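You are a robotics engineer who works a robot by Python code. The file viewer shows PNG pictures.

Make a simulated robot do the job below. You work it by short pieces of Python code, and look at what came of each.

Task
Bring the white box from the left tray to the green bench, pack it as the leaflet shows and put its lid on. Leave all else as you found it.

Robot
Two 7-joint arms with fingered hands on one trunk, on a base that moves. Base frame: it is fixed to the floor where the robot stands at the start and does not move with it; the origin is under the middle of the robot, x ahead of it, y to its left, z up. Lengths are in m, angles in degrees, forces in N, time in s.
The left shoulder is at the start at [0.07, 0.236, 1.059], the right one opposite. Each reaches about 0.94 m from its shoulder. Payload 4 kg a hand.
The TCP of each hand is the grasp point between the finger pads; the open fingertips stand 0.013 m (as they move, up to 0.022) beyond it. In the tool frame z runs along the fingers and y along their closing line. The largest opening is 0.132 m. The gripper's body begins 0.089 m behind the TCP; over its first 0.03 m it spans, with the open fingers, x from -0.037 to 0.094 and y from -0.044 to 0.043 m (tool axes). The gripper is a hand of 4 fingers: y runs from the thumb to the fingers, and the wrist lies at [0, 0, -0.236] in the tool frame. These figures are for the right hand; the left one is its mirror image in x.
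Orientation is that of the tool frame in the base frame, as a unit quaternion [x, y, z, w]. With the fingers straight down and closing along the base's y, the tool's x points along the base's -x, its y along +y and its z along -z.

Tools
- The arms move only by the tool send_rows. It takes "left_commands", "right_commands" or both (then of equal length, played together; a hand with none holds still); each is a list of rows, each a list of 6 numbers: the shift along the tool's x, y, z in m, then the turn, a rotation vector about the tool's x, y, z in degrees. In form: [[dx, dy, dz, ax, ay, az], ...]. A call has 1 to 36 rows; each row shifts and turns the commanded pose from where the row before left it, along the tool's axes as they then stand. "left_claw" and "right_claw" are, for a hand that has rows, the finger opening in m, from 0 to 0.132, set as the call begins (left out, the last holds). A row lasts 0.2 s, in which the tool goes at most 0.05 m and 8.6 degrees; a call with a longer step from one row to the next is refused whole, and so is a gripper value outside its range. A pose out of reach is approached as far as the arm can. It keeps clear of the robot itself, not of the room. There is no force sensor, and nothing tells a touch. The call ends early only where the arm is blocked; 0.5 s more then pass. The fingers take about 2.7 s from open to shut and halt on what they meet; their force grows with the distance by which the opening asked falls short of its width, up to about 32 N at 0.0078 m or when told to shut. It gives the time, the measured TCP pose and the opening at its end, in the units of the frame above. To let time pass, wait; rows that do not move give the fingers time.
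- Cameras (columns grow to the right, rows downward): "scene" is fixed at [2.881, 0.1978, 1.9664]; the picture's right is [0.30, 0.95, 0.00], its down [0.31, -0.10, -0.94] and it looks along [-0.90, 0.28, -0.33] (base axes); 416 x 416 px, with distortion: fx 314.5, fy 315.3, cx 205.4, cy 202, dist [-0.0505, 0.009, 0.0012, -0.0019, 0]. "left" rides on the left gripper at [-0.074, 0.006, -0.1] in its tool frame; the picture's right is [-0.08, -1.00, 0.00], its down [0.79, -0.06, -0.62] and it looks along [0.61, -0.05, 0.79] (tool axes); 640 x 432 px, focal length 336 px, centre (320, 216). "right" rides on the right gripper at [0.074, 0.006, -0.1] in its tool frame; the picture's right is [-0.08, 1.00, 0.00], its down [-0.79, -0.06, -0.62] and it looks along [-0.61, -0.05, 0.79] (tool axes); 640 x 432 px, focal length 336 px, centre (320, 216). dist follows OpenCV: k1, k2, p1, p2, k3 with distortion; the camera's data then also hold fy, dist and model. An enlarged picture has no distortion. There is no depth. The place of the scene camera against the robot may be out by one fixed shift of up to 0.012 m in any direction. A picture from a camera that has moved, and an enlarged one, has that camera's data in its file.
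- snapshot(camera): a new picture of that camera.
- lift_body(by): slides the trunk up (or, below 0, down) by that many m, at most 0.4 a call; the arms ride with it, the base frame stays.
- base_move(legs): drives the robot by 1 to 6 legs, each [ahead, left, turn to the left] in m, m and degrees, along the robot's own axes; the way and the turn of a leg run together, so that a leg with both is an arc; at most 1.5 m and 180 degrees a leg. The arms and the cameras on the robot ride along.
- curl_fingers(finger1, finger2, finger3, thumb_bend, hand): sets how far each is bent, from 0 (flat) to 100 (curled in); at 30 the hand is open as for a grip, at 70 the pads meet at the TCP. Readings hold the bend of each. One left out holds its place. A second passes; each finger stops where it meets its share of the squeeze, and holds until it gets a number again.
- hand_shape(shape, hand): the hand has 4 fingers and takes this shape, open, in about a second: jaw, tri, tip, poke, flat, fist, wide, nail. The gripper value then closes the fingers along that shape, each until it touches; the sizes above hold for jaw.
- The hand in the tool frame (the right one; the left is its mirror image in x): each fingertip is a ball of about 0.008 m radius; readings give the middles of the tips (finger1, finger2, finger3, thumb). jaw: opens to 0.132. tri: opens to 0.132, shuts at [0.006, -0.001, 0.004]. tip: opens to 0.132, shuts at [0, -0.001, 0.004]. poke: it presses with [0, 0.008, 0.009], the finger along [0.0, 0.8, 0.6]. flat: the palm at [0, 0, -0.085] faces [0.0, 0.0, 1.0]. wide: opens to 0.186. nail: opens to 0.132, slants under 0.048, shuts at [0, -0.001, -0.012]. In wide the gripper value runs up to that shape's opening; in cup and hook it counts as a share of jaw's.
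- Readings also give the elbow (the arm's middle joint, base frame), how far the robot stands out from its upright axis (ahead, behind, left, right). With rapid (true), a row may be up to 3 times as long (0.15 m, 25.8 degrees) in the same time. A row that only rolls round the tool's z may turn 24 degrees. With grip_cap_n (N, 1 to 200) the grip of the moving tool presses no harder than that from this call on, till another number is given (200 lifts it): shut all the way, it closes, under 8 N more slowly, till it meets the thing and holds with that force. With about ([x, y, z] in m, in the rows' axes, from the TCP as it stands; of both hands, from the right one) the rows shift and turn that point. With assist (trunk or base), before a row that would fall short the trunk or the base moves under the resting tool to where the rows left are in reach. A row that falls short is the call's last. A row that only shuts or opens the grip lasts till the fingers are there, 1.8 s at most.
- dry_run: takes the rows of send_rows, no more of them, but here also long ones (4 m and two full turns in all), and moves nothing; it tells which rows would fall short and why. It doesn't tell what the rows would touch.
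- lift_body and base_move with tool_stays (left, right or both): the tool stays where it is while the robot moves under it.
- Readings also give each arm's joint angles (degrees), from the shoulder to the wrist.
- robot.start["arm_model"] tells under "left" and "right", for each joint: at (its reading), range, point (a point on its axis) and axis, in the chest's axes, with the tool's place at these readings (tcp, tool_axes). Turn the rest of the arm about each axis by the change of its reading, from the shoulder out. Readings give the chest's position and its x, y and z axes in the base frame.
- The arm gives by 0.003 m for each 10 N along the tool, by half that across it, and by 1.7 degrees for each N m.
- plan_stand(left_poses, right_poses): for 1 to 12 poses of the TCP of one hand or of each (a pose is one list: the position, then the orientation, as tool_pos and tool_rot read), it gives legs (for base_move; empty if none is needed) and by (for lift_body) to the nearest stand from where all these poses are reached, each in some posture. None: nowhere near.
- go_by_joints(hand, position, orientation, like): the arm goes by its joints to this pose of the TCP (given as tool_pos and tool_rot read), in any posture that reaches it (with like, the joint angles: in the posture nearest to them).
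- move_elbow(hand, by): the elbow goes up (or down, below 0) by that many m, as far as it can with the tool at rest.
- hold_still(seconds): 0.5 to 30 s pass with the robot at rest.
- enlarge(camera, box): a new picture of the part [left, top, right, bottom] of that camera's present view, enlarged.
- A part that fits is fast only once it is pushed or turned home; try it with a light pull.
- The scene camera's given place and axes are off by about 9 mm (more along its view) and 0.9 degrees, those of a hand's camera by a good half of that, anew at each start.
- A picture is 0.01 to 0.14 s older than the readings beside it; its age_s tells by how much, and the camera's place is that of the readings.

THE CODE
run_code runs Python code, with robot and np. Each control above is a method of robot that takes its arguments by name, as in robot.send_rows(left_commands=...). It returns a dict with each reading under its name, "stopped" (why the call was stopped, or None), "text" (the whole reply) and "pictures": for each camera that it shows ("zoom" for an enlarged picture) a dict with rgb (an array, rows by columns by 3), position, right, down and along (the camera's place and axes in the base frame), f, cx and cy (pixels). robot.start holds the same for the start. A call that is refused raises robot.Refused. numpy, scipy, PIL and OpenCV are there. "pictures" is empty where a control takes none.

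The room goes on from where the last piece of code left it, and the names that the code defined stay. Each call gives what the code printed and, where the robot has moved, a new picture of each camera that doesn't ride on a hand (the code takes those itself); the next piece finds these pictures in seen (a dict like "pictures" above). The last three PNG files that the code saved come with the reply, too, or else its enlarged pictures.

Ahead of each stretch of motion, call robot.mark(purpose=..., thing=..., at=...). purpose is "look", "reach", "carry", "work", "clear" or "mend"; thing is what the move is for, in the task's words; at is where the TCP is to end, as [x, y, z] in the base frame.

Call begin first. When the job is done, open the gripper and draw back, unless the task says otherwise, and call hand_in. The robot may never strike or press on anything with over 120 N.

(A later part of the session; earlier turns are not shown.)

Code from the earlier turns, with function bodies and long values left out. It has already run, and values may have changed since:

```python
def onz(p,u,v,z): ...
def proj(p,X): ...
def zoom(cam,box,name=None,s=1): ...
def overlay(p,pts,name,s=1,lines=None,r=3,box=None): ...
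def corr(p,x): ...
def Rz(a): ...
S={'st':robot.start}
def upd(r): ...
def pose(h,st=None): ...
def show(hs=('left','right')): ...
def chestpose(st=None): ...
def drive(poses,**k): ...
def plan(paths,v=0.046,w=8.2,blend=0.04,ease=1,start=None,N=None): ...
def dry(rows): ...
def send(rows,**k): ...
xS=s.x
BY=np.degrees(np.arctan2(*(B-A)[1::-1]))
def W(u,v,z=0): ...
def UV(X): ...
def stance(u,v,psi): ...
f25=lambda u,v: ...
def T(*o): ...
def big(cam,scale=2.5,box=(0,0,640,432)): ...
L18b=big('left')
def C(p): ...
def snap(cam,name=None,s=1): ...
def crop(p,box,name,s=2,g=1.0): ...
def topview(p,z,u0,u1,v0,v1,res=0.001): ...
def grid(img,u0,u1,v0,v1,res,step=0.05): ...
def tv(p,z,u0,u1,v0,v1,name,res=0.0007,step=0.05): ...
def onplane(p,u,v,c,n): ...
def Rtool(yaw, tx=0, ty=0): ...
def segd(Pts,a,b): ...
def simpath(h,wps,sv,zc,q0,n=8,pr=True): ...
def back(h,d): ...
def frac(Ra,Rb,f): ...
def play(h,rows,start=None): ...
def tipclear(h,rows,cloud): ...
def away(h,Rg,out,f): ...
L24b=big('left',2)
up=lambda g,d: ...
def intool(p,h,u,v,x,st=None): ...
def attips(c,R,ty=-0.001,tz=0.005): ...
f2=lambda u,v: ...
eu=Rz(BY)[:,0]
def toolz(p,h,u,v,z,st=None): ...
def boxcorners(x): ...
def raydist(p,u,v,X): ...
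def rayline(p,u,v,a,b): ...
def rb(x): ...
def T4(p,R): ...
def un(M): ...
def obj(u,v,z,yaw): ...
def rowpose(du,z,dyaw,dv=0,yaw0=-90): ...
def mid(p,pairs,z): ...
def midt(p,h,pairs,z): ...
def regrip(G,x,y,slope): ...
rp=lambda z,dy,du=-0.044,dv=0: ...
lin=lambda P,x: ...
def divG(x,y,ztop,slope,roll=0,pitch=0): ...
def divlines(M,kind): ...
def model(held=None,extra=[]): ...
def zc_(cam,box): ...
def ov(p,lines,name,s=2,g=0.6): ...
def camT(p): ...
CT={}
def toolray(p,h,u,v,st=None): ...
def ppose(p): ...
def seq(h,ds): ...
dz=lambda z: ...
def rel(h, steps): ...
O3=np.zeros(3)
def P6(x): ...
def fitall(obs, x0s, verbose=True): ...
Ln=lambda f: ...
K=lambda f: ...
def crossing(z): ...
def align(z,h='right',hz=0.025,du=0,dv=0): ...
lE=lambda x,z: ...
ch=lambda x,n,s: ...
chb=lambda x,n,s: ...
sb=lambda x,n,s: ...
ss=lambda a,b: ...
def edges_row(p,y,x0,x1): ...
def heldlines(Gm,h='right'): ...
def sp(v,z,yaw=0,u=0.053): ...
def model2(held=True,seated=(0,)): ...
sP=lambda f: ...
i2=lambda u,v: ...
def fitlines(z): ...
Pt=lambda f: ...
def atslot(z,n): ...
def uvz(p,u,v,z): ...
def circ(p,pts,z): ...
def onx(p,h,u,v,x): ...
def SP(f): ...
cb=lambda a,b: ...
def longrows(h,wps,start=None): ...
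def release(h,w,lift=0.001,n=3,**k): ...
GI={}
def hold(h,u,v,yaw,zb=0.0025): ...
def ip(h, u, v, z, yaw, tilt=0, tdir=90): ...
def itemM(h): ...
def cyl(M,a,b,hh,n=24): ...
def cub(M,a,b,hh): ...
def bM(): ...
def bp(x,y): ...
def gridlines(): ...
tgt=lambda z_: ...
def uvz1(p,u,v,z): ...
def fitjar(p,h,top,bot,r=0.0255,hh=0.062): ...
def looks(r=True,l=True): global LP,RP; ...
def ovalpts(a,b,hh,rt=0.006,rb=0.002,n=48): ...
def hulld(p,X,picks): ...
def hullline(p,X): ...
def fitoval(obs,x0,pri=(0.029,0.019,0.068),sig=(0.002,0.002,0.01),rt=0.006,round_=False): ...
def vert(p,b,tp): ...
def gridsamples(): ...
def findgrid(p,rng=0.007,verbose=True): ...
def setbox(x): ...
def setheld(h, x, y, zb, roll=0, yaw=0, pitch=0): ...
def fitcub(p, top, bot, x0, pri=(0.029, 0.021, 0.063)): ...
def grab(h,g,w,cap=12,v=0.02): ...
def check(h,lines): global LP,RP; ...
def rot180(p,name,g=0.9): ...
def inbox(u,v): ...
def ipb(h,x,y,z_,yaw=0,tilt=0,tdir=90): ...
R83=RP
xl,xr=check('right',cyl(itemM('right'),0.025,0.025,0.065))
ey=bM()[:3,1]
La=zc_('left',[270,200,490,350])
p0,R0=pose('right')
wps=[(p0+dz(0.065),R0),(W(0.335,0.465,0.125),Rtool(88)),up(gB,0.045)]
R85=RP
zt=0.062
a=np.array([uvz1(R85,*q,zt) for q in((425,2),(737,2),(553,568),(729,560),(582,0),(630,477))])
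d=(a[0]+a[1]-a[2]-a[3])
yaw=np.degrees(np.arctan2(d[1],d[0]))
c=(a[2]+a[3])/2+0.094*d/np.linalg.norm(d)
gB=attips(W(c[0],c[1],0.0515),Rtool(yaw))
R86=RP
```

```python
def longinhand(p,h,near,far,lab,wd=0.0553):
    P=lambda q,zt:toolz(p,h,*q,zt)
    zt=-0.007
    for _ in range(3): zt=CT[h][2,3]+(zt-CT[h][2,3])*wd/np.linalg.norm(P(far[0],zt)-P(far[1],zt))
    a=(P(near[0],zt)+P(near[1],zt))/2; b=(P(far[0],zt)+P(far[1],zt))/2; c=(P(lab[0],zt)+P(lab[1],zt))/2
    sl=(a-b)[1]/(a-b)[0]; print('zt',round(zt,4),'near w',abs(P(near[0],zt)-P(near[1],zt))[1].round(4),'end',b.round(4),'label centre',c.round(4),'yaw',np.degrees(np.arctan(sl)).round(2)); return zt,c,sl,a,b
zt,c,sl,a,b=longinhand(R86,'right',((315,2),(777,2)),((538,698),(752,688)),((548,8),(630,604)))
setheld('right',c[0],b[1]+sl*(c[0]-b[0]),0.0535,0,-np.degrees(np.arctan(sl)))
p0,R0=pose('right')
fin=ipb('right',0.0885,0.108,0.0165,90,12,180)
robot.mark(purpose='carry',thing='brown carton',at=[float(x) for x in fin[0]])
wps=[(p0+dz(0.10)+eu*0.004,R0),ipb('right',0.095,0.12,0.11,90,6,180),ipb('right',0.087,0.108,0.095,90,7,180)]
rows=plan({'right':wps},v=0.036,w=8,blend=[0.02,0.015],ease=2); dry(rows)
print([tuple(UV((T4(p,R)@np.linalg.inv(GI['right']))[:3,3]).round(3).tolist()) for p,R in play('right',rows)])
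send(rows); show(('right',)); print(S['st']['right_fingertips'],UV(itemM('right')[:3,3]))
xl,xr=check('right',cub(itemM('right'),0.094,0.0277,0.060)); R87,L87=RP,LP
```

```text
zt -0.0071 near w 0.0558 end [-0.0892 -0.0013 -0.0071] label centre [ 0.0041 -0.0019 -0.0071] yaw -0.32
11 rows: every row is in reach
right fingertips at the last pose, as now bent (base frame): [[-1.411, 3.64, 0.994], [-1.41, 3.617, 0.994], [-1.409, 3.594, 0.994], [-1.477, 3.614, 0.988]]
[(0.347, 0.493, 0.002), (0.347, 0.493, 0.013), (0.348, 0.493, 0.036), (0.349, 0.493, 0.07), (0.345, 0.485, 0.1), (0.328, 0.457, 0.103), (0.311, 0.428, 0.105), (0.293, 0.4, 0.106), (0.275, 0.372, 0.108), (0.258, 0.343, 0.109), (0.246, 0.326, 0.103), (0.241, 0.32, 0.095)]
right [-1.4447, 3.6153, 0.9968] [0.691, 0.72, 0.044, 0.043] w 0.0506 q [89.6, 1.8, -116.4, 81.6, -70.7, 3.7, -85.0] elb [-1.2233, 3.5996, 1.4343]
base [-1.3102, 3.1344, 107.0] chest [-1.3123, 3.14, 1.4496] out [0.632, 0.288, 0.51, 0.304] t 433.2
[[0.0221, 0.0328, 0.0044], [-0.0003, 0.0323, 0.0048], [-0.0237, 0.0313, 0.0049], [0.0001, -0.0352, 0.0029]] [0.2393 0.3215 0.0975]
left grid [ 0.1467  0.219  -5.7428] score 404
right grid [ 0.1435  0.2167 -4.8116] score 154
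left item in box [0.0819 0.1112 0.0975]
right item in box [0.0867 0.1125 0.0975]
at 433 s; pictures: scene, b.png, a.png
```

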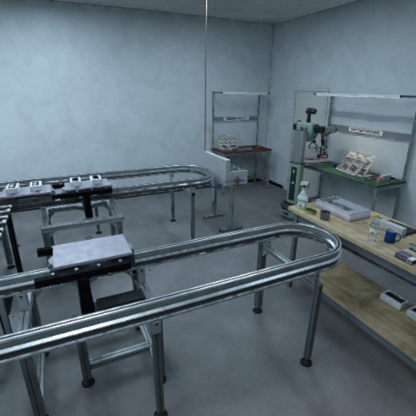

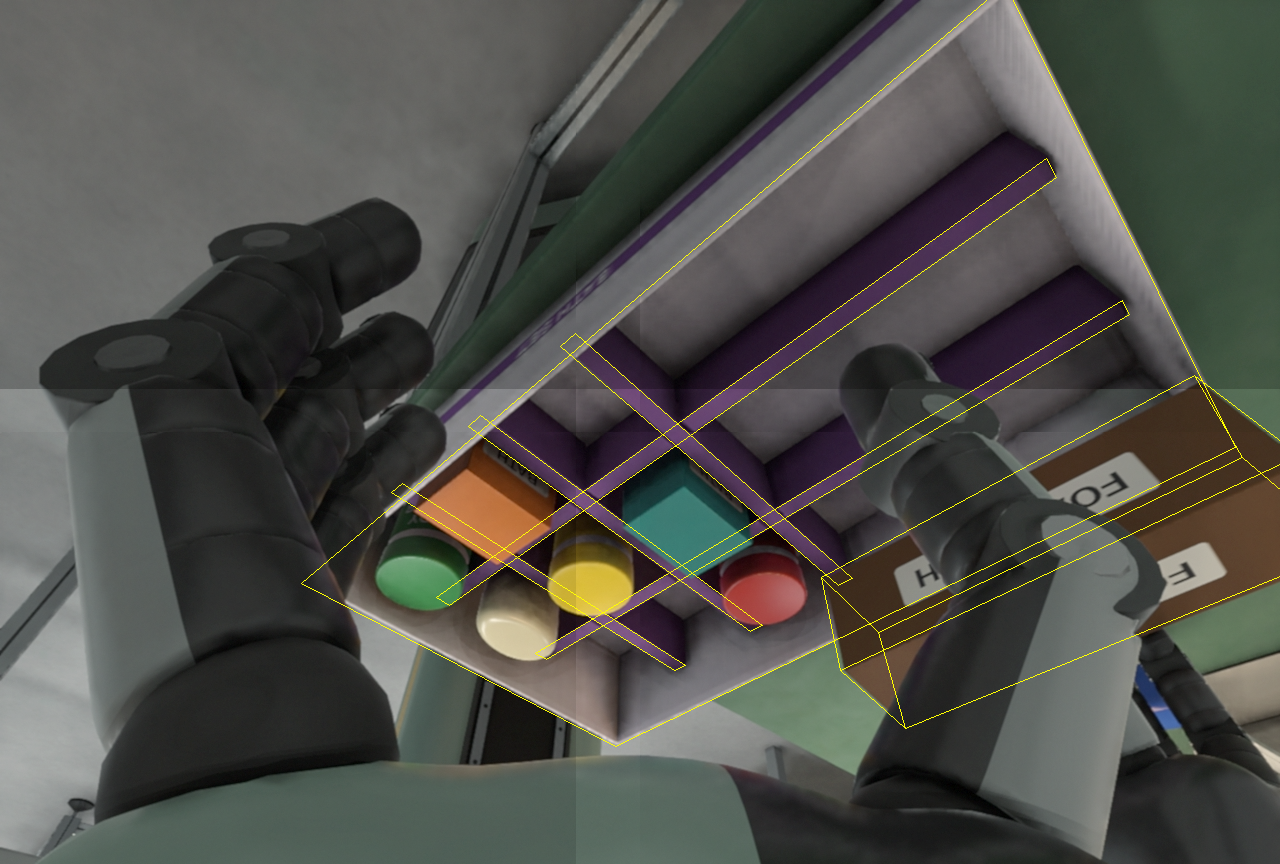

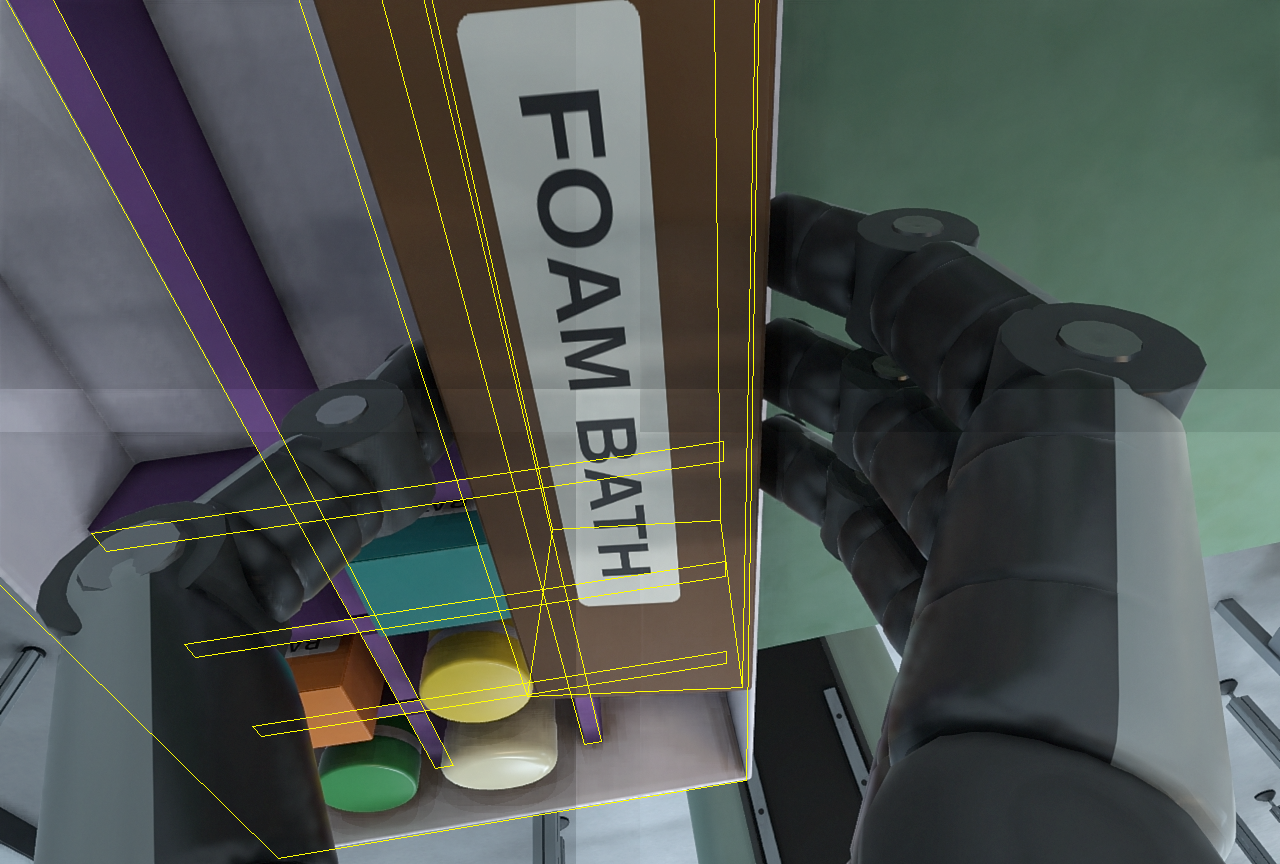

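```python
setbox((xl+xr)/2)
GI['right']=GI['right']@T4(np.array([0,-0.002,0]),np.eye(3))
print((np.linalg.inv(bM())@itemM('right'))[:3,3])
wps=[ipb('right',0.087,0.1075,0.083,90,8,180),ipb('right',0.0875,0.1075,0.045,90,11,180),ipb('right',0.089,0.1075,0.016,90,13,180)]
send(plan({'right':wps},v=0.016,w=3,blend=0.005,ease=2)); print((np.linalg.inv(bM())@itemM('right'))[:3,3],S['st']['right_fingertips'],S['st']['right_bend'])
looks(); x=findgrid(LP)
```

```text
[0.0863 0.1119 0.0977]
[0.0864 0.1086 0.0176] [[0.0221, 0.0328, 0.0044], [0.0009, 0.0327, 0.0057], [-0.0233, 0.0329, 0.0051], [0.0002, -0.0344, 0.0023]] [55.0, 55.0, 55.0, 54.0]
left grid [ 0.1472  0.2177 -5.8343] score 370
at 435 s; pictures: scene, a.png, b.png
```

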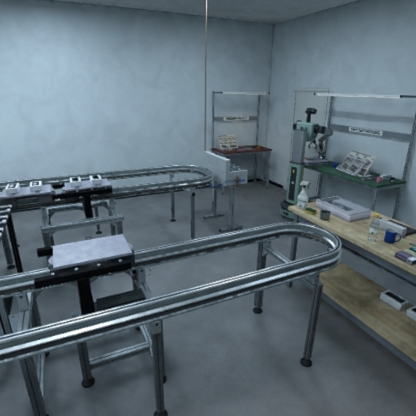

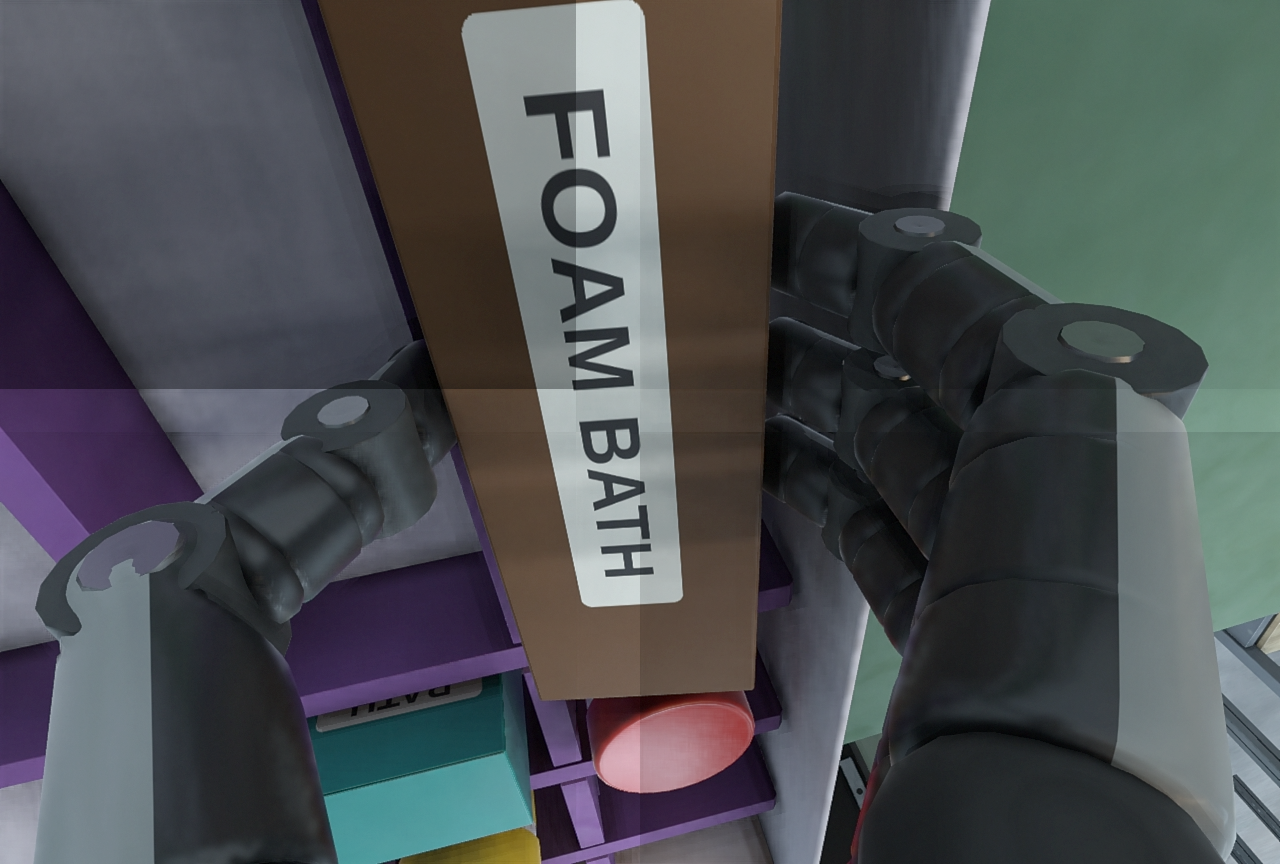

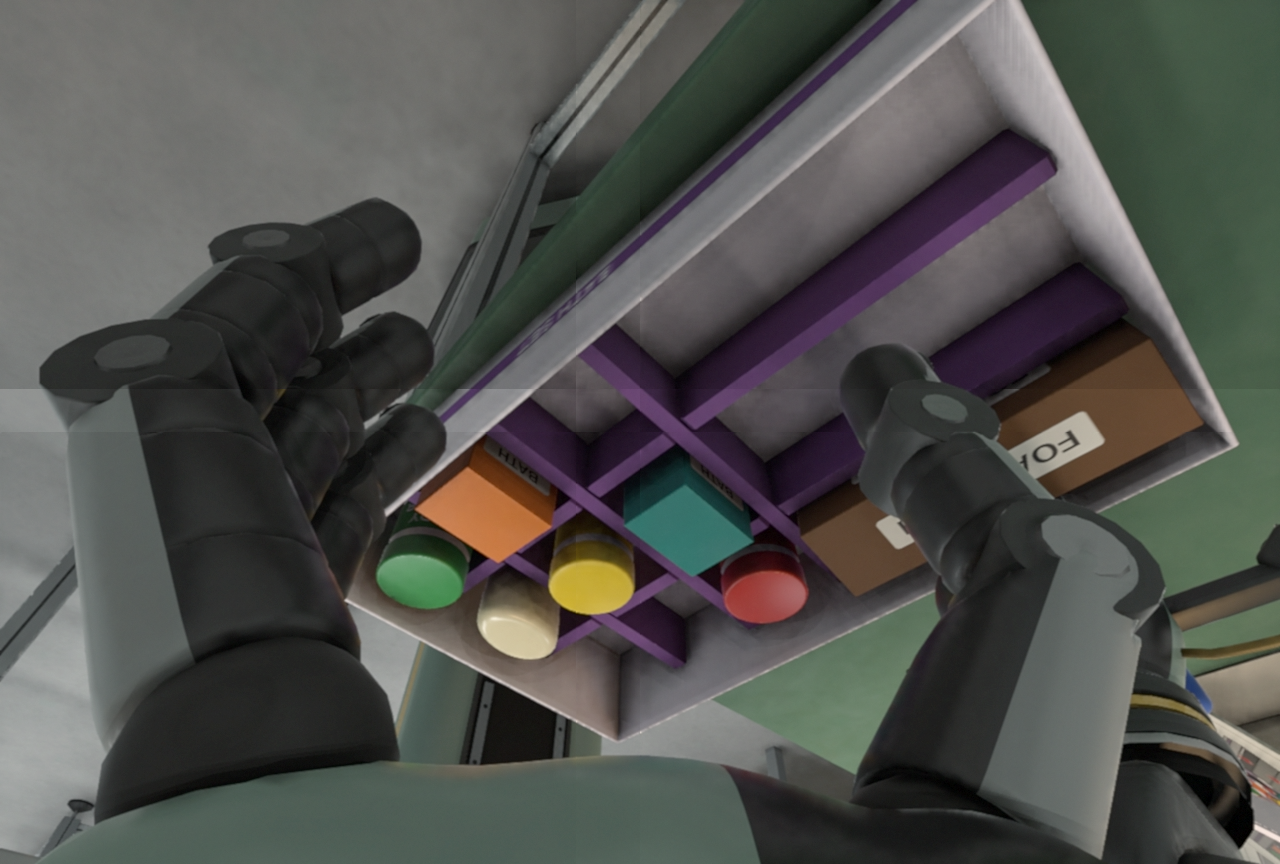

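```python
s=snap('scene'); sc=corr(s,xS)
uv=proj(sc,W(1.37,0.3,0.04)); print(uv)
b=[int(uv[0]-35),int(uv[1]-35),int(uv[0]+35),int(uv[1]+35)]
zs=zoom('scene',b); zs=corr(zs,xS)
pts=[W(1.28,0.05,0.062),W(1.28,0.235,0.062),W(1.40,0.22,0.068),W(1.335,0.35,0.062),W(1.335,0.55,0.062),W(1.47,0.39,0.068),W(1.54,0,0.0025),W(1.54,0.612,0.0025)]
overlay(zs,pts,'/tmp/a.png',2.5)
for k,p in enumerate((L18b,L24b)):
    q=dict(p); q['cam']='left'
    try: tv(C(q) if k==1 else C(q),0.064,1.1,1.6,-0.02,0.62,'/tmp/%s.png'%'bc'[k])
    except Exception as e: print(e)
```

```text
[380.6681 177.6159]
at 435 s; pictures: a.png, b.png, c.png
```

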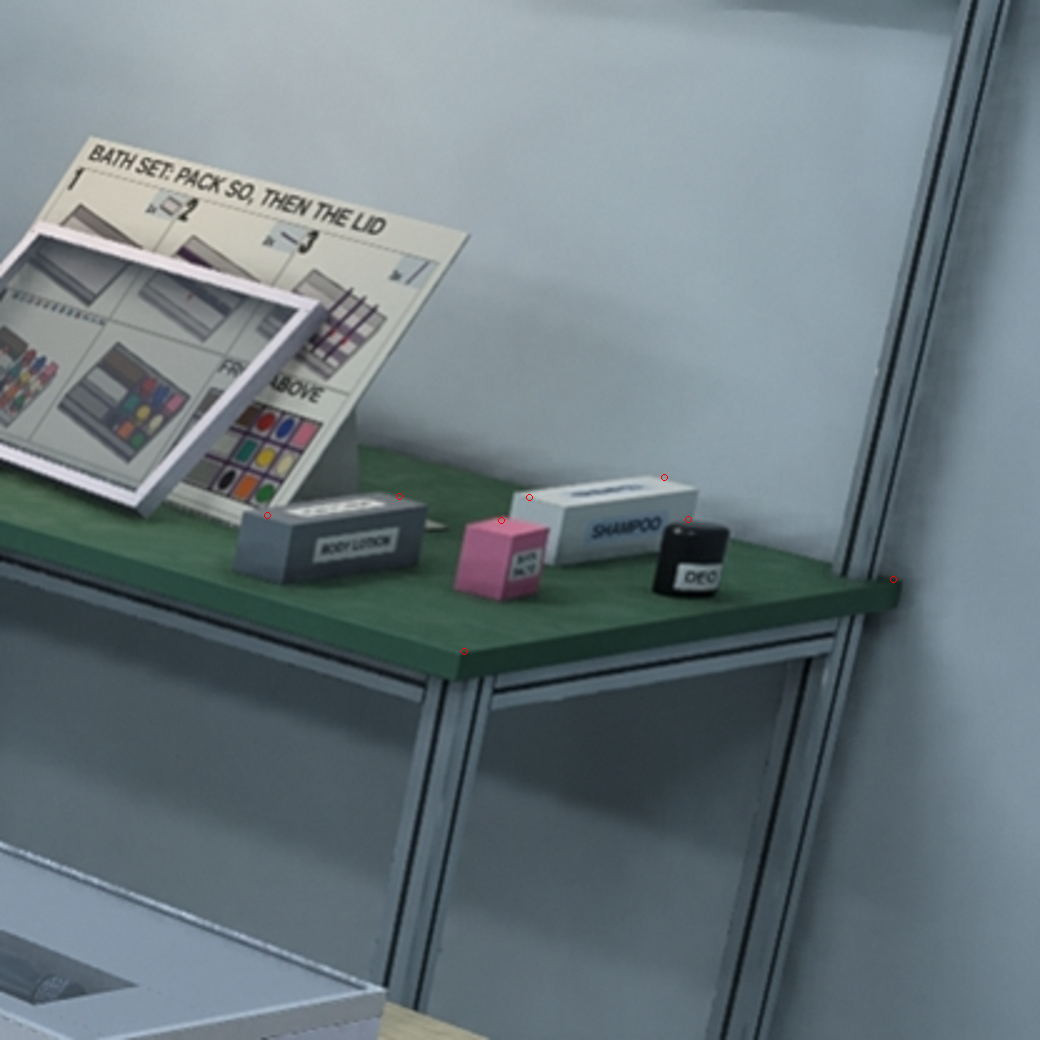

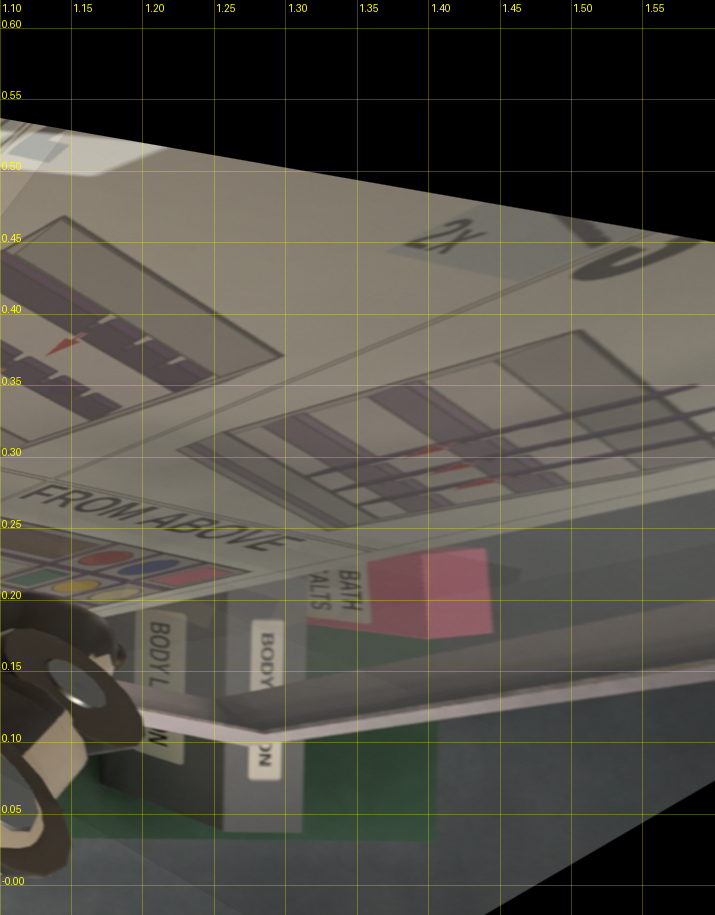

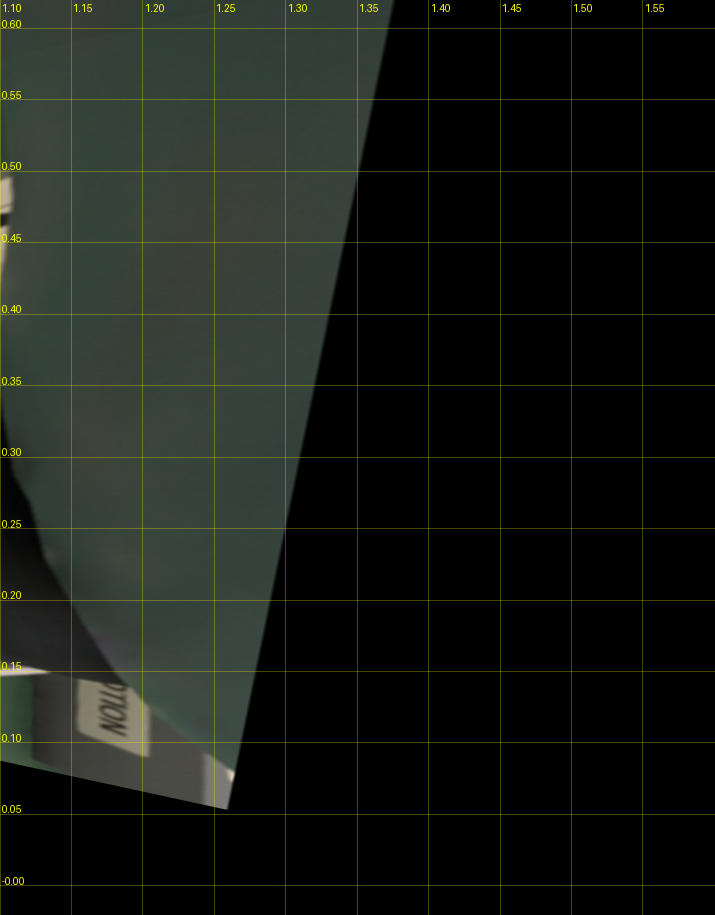

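```python
for q in((290,286),(292,275)): print('table leg',UV(onz(sc,*q,0.0)).round(2))
for zt in(0.75,0.85,0.9): print('table corners',zt,UV(onz(sc,288,206,zt)).round(2),UV(onz(sc,316,200,zt)).round(2),UV(onz(sc,415,228,zt)).round(2))
qL=S['st']['left_joint angles']; qR=S['st']['right_joint angles']
gGr=attips(W(1.285,0.131,0.0515),Rtool(90)); gK=attips(W(1.47,0.40,0.0555),Rtool(80))
ug,vg=bp(-0.089,0.108); pGr=(W(ug+0.012,vg,0.068),Rtool(84.4,0,13))
uk,vk=bp(-0.084,-0.033); pK=(W(uk,vk,0.065),Rtool(-5.6))
for sv in((1.27,-0.24,90),(1.26,-0.22,90)):
    print(sv); simpath('left',[up(gGr,0.08),gGr],stance(*sv),1.45,qL); simpath('right',[up(gK,0.08),gK],stance(*sv),1.45,qR)
for sv in((0.17,-0.275,92),(0.20,-0.26,95),(0.15,-0.285,90)):
    print(sv); simpath('left',[up(pGr,0.09),pGr],stance(*sv),1.45,qL); simpath('right',[up(pK,0.08),pK],stance(*sv),1.45,qR)
```

```text
table leg [ 1.86 -1.59 -0.85]
table leg [ 1.69 -1.42 -0.85]
table corners 0.75 [ 1.45 -1.38 -0.1 ] [ 1.43 -0.93 -0.1 ] [ 2.46 -0.63 -0.1 ]
table corners 0.85 [ 1.67 -1.57  0.  ] [ 1.64 -1.15  0.  ] [ 2.59 -0.88  0.  ]
table corners 0.9 [ 1.78 -1.66  0.05] [ 1.75 -1.27  0.05] [ 2.66 -1.01  0.05]
(1.27, -0.24, 90)
   left [  73.    9. -101.  103.  -81.  -19.   94.] err 0.0 elb [1.01 0.16 0.5 ] j5 [1.29 0.16 0.45] j6 [1.29 0.13 0.37] leaf clr -0.013
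   left [  67.    8. -107.   93.  -71.  -24.   85.] err 0.0 elb [1.02 0.15 0.46] j5 [1.28 0.16 0.36] j6 [1.29 0.13 0.29] leaf clr 0.058
   right [  90.   17. -128.   61.  -57.   18. -121.] err 0.0 elb [1.58 0.17 0.59] j5 [1.46 0.38 0.45] j6 [1.47 0.4  0.38] leaf clr 0.001
   right [  80.   11. -131.   47.  -51.   20. -123.] err 0.0 elb [1.55 0.17 0.53] j5 [1.45 0.38 0.37] j6 [1.47 0.4  0.3 ] leaf clr 0.185
(1.26, -0.22, 90)
   left [  73.    7. -102.  105.  -81.  -20.   98.] err 0.0 elb [1.01 0.18 0.5 ] j5 [1.29 0.16 0.45] j6 [1.29 0.13 0.37] leaf clr -0.025
   left [  66.    6. -108.   95.  -72.  -25.   89.] err 0.0 elb [1.02 0.17 0.46] j5 [1.29 0.16 0.36] j6 [1.29 0.13 0.29] leaf clr 0.058
   right [  92.   21. -127.   68.  -56.   14. -119.] err 0.0 elb [1.6  0.18 0.6 ] j5 [1.46 0.38 0.45] j6 [1.47 0.4  0.38] leaf clr -0.014
   right [  82.   16. -129.   56.  -50.   15. -122.] err 0.0 elb [1.57 0.18 0.54] j5 [1.46 0.38 0.37] j6 [1.47 0.4  0.3 ] leaf clr 0.19
(0.17, -0.275, 92)
   left [  80.   -8. -105.   38.  -83.   -4.   40.] err 0.1 elb [-0.    0.12  0.54] j5 [0.17 0.34 0.46] j6 [0.15 0.33 0.39] leaf clr 0.502
   left [  70.  -16. -118.   16.  -73.    4.   31.] err 0.2 elb [0.04 0.09 0.48] j5 [0.15 0.33 0.37] j6 [0.13 0.33 0.3 ] leaf clr 0.498
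   right [  77.   -6. -100.   71.  -78.  -10.   -5.] err 0.0 elb [0.33 0.13 0.52] j5 [0.06 0.21 0.46] j6 [0.06 0.19 0.38] leaf clr 0.473
   right [  70.   -9. -106.   61.  -69.  -11.  -12.] err 0.0 elb [0.31 0.12 0.48] j5 [0.06 0.21 0.38] j6 [0.06 0.19 0.3 ] leaf clr 0.477
(0.2, -0.26, 95)
   left [  81.   -5. -105.   45.  -83.   -6.   42.] err 0.0 elb [-0.01  0.13  0.54] j5 [0.16 0.34 0.46] j6 [0.15 0.33 0.39] leaf clr 0.502
   left [  72.   -9. -112.   31.  -73.   -4.   34.] err 0.0 elb [0.02 0.11 0.49] j5 [0.15 0.34 0.38] j6 [0.13 0.33 0.3 ] leaf clr 0.502
   right [ 76.  -6. -99.  72. -78. -10.  -1.] err 0.0 elb [0.33 0.15 0.52] j5 [0.06 0.21 0.46] j6 [0.06 0.19 0.38] leaf clr 0.458
   right [  69.   -9. -105.   61.  -70.  -12.   -8.] err 0.0 elb [0.32 0.14 0.48] j5 [0.06 0.21 0.38] j6 [0.06 0.19 0.3 ] leaf clr 0.46
(0.15, -0.285, 90)
   left [  79.  -11. -106.   30.  -83.   -3.   38.] err 0.1 elb [0.01 0.11 0.54] j5 [0.17 0.34 0.46] j6 [0.15 0.33 0.39] leaf clr 0.502
   left [  71.  -19. -140.   16.  -67.   25.   43.] err 0.3 elb [0.05 0.08 0.48] j5 [0.17 0.31 0.36] j6 [0.13 0.33 0.3 ] leaf clr 0.485
   right [  77.   -5. -100.   71.  -77.   -9.   -8.] err 0.0 elb [0.32 0.12 0.52] j5 [0.06 0.2  0.46] j6 [0.06 0.19 0.38] leaf clr 0.476
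   right [  70.   -9. -106.   60.  -69.  -10.  -15.] err 0.0 elb [0.3  0.1  0.48] j5 [0.06 0.21 0.38] j6 [0.06 0.19 0.3 ] leaf clr 0.489
at 435 s; pictures: none, as the robot has not moved
```

```python
p0,R0=pose('right')
robot.mark(purpose='clear',thing='brown carton',at=[float(x) for x in p0+dz(0.06)])
upd(robot.curl_fingers(thumb_bend=47,hand='right')); print(S['st']['right_fingertips'],S['st']['right_bend'])
send(rel('right',[(dz(0.006),O3),(dz(0.010),O3),(dz(0.016),O3)]))
La=C(big('left',2)); ov(La,[],'/tmp/c.png',1,0.8)
def relpose(g,sv_from,sv_to):
    A=T4(np.r_[sv_from[:2],0],Rz(sv_from[2])); B=T4(np.r_[sv_to[:2],0],Rz(sv_to[2])); return un(B@np.linalg.inv(A)@T4(*g))
far1=stance(1.27,-0.24,90); now=chestpose()
tl=relpose(up(gGr,0.075),far1,now); tr=relpose((W(1.52,0.14,0.14),Rtool(80)),far1,now)
p0,R0=pose('right')
rows=plan({'right':[(p0+dz(0.04)+eu*0.02,R0),tr],'left':[tl]},v=0.044,w=8.2,blend={'right':[0.02],'left':0.01},ease=2)
PR,PL=play('right',rows),play('left',rows); print([round(float(np.linalg.norm((a[0]-b[0])[:2])),3) for a,b in zip(PR,PL)]); print(UV(tl[0]),UV(tr[0]))
dry(rows)
```

```text
[[0.0233, 0.0343, 0.0051], [-0.0003, 0.0338, 0.0047], [-0.0233, 0.0339, 0.0052], [0.0001, -0.049, 0.0028]] [54.0, 54.0, 54.0, 47.0]
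[0.24, 0.237, 0.232, 0.226, 0.223, 0.223, 0.224, 0.224, 0.225, 0.226, 0.226, 0.227, 0.228, 0.229, 0.229, 0.23, 0.231, 0.232, 0.232, 0.233, 0.234, 0.234]
[0.2556 0.199  0.1315] [0.485  0.2458 0.14  ]
21 rows: every row is in reach
left fingertips at the last pose, as now bent (base frame): [[-1.354, 3.495, 0.972], [-1.36, 3.516, 0.972], [-1.367, 3.538, 0.972], [-1.458, 3.486, 0.973]]
right fingertips at the last pose, as now bent (base frame): [[-1.156, 3.603, 0.978], [-1.153, 3.58, 0.978], [-1.15, 3.557, 0.978], [-1.232, 3.57, 0.979]]
at 437 s; pictures: scene, c.png
```

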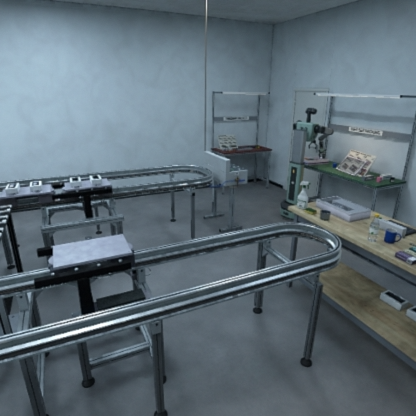

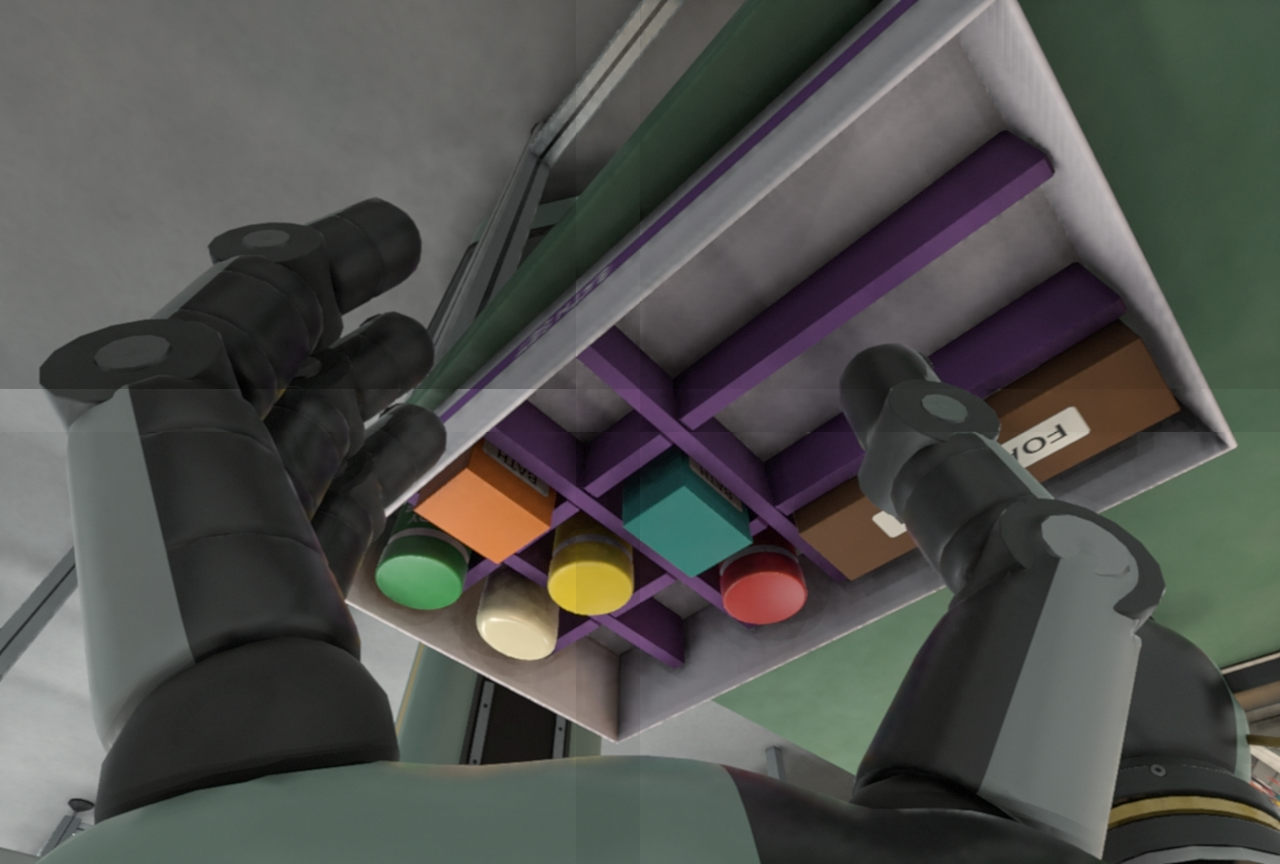

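```python
robot.mark(purpose='reach',thing='grey carton',at=[float(x) for x in gGr[0]])
send(rows,left_claw=0.078,right_claw=0.066); show()
drive([stance(0.55,-0.31,90),stance(1.19,-0.31,90),far1]); show(); print(UV(chestpose()[:2]),chestpose()[2]-BY,UV(pose('right')[0]),UV(pose('left')[0]))
looks(); R88,L88=RP,LP
```

```text
left [-1.4072, 3.501, 0.9757] [0.594, 0.805, -0.002, 0.001] w 0.0773 q [81.6, 7.0, -110.9, 104.0, -70.6, -13.3, 96.2] elb [-1.6697, 3.4572, 1.3887]
right [-1.1863, 3.5756, 0.9835] [0.661, 0.75, 0.002, 0.001] w 0.0657 q [91.0, 49.5, -123.7, 121.9, -61.0, -16.5, -101.9] elb [-0.9391, 3.5818, 1.437]
base [-1.3102, 3.1344, 107.0] chest [-1.3087, 3.1413, 1.4507] out [0.484, 0.288, 0.316, 0.563] t 442.7
legs [[-0.156, -0.234, -9.319], [-0.0, -0.64, 0.0], [0.07, -0.08, 0.0]]
left [-0.397, 3.5744, 0.9762] [0.654, 0.756, 0.0, -0.001] w 0.0773 q [81.7, 7.0, -110.9, 104.4, -70.7, -13.7, 96.6] elb [-0.6608, 3.5674, 1.3908]
right [-0.168, 3.613, 0.9819] [0.718, 0.696, 0.001, 0.0] w 0.0657 q [90.9, 49.5, -123.7, 122.0, -61.0, -16.6, -101.8] elb [0.0722, 3.5752, 1.439]
base [-0.3577, 3.1939, 98.1] chest [-0.3545, 3.2032, 1.4486] out [0.486, 0.288, 0.314, 0.566] t 449.5
[ 1.2574 -0.2401  0.    ] 90.44450163640377 [1.4985 0.1402 0.1359] [1.2663 0.1335 0.1302]
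at 449 s; pictures: scene, a.png, b.png
```

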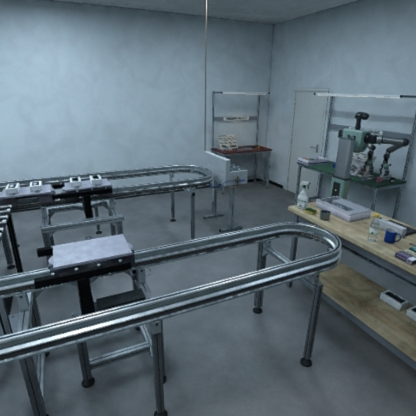

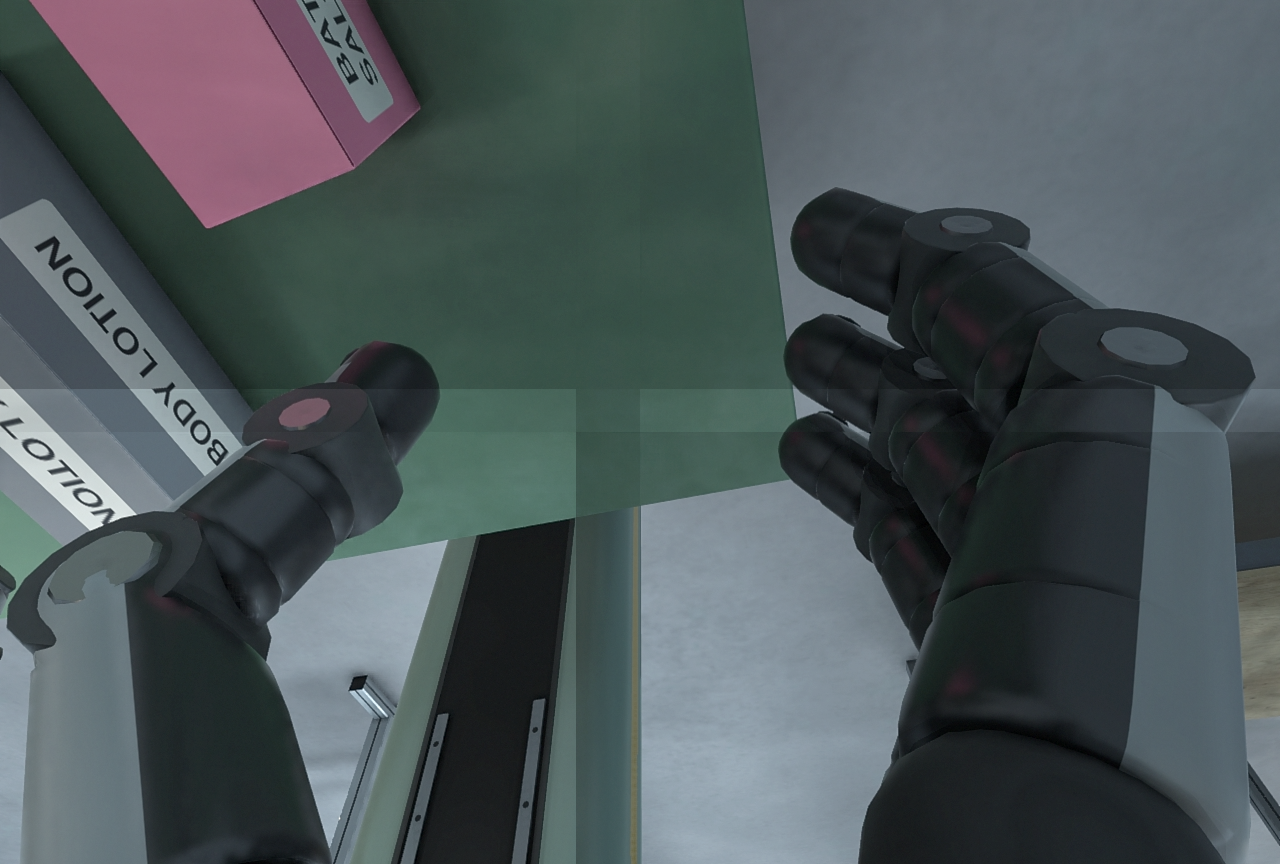

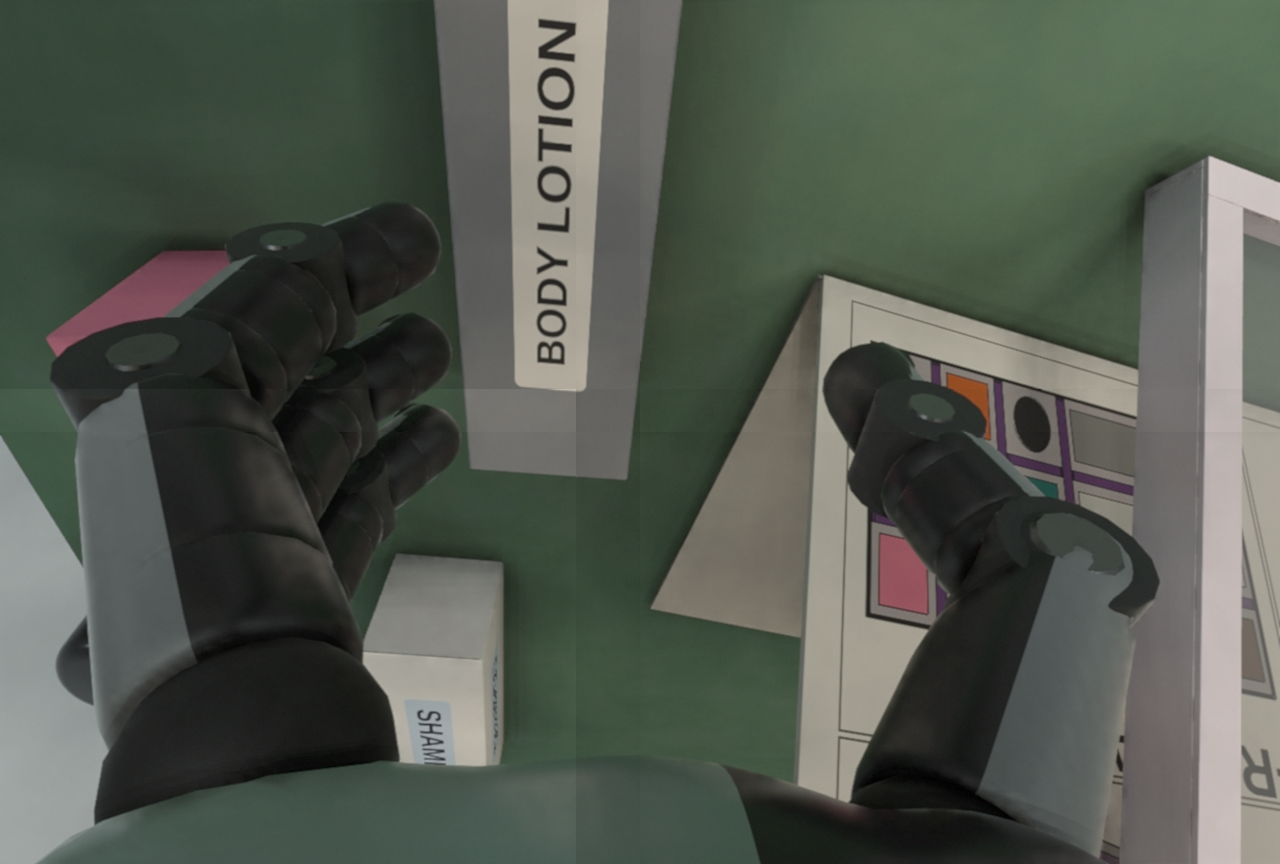

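```python
a=np.array([uvz1(L88,*q,0.062) for q in((434,2),(683,2),(470,468),(627,480))]); print(a.round(4),np.linalg.norm(a[2]-a[3]))
d=(a[2]+a[3]-a[0]-a[1]); yawg=np.degrees(np.arctan2(d[1],d[0])); cg=(a[2]+a[3])/2-0.094*d/np.linalg.norm(d); print('grey',cg,yawg)
xp=fitcub(R88,{(-1,-1):(353,168),(-1,1):(207,229)},{(-1,-1):(421,108)},[1.405,0.21,93],pri=(0.0298,0.023,0.0655))
print('pink edge',uvz1(R88,254,2,0.068),uvz1(R88,353,168,0.068),uvz1(R88,30,2,0.068),uvz1(R88,207,229,0.068))
print('white',vert(L88,(397,555),(363,652)),vert(L88,(503,562),(483,659)),uvz1(L88,486,762,0.062))
print('leaflet corner',uvz1(L88,823,275,0.009),'lid corner',uvz1(L88,1147,191,0.0025),uvz1(L88,1208,156,0.016),'bench corner',uvz1(R88,805,478,0.0025))
gGr=attips(W(cg[0],cg[1],0.0515),Rtool(yawg)); gK=attips(W(1.47,0.40,0.0555),Rtool(80))
rows=plan({'left':[up(gGr,0.04),gGr],'right':[(W(1.475,0.375,0.135),Rtool(80)),up(gK,0.055)]},v=0.04,blend={'left':[0.015],'right':[0.02]},ease=2); dry(rows)
send(rows); print(UV(pose('left')[0]),UV(gGr[0]),UV(pose('right')[0]))
looks(); R89,L89=RP,LP
```

```text
[[1.3158 0.0781]
 [1.2593 0.0735]
 [1.318  0.2191]
 [1.2619 0.2204]] 0.05611595679513971
grey [1.2884 0.1258] 89.04780850464819
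[ 1.4149  0.2017 96.1011  0.0298  0.0224  0.065 ] [-0.1 -0.1 -0.   0.   0.1  0.1 -0.  -0.2 -0.1]
pink edge [1.4371 0.211 ] [1.4406 0.1745] [1.3903 0.2227] [1.3962 0.1698]
white (array([1.3765, 0.337 , 0.0025]), array([1.3757, 0.3373, 0.061 ])) (array([1.3209, 0.3382, 0.0025]), array([1.3209, 0.3382, 0.0612])) [1.3251 0.436 ]
leaflet corner [1.1935 0.1598] lid corner [1.0846 0.122 ] [1.0815 0.1059] bench corner [ 1.5451 -0.0157]
9 rows: every row is in reach
left fingertips at the last pose, as now bent (base frame): [[-0.326, 3.552, 0.898], [-0.329, 3.575, 0.898], [-0.331, 3.598, 0.898], [-0.423, 3.563, 0.899]]
right fingertips at the last pose, as now bent (base frame): [[-0.19, 3.887, 0.958], [-0.191, 3.864, 0.958], [-0.191, 3.842, 0.958], [-0.275, 3.868, 0.959]]
[1.2878 0.1242 0.057 ] [1.2894 0.1258 0.0565] [1.472  0.4002 0.1189]
at 452 s; pictures: scene, a.png, b.png
```

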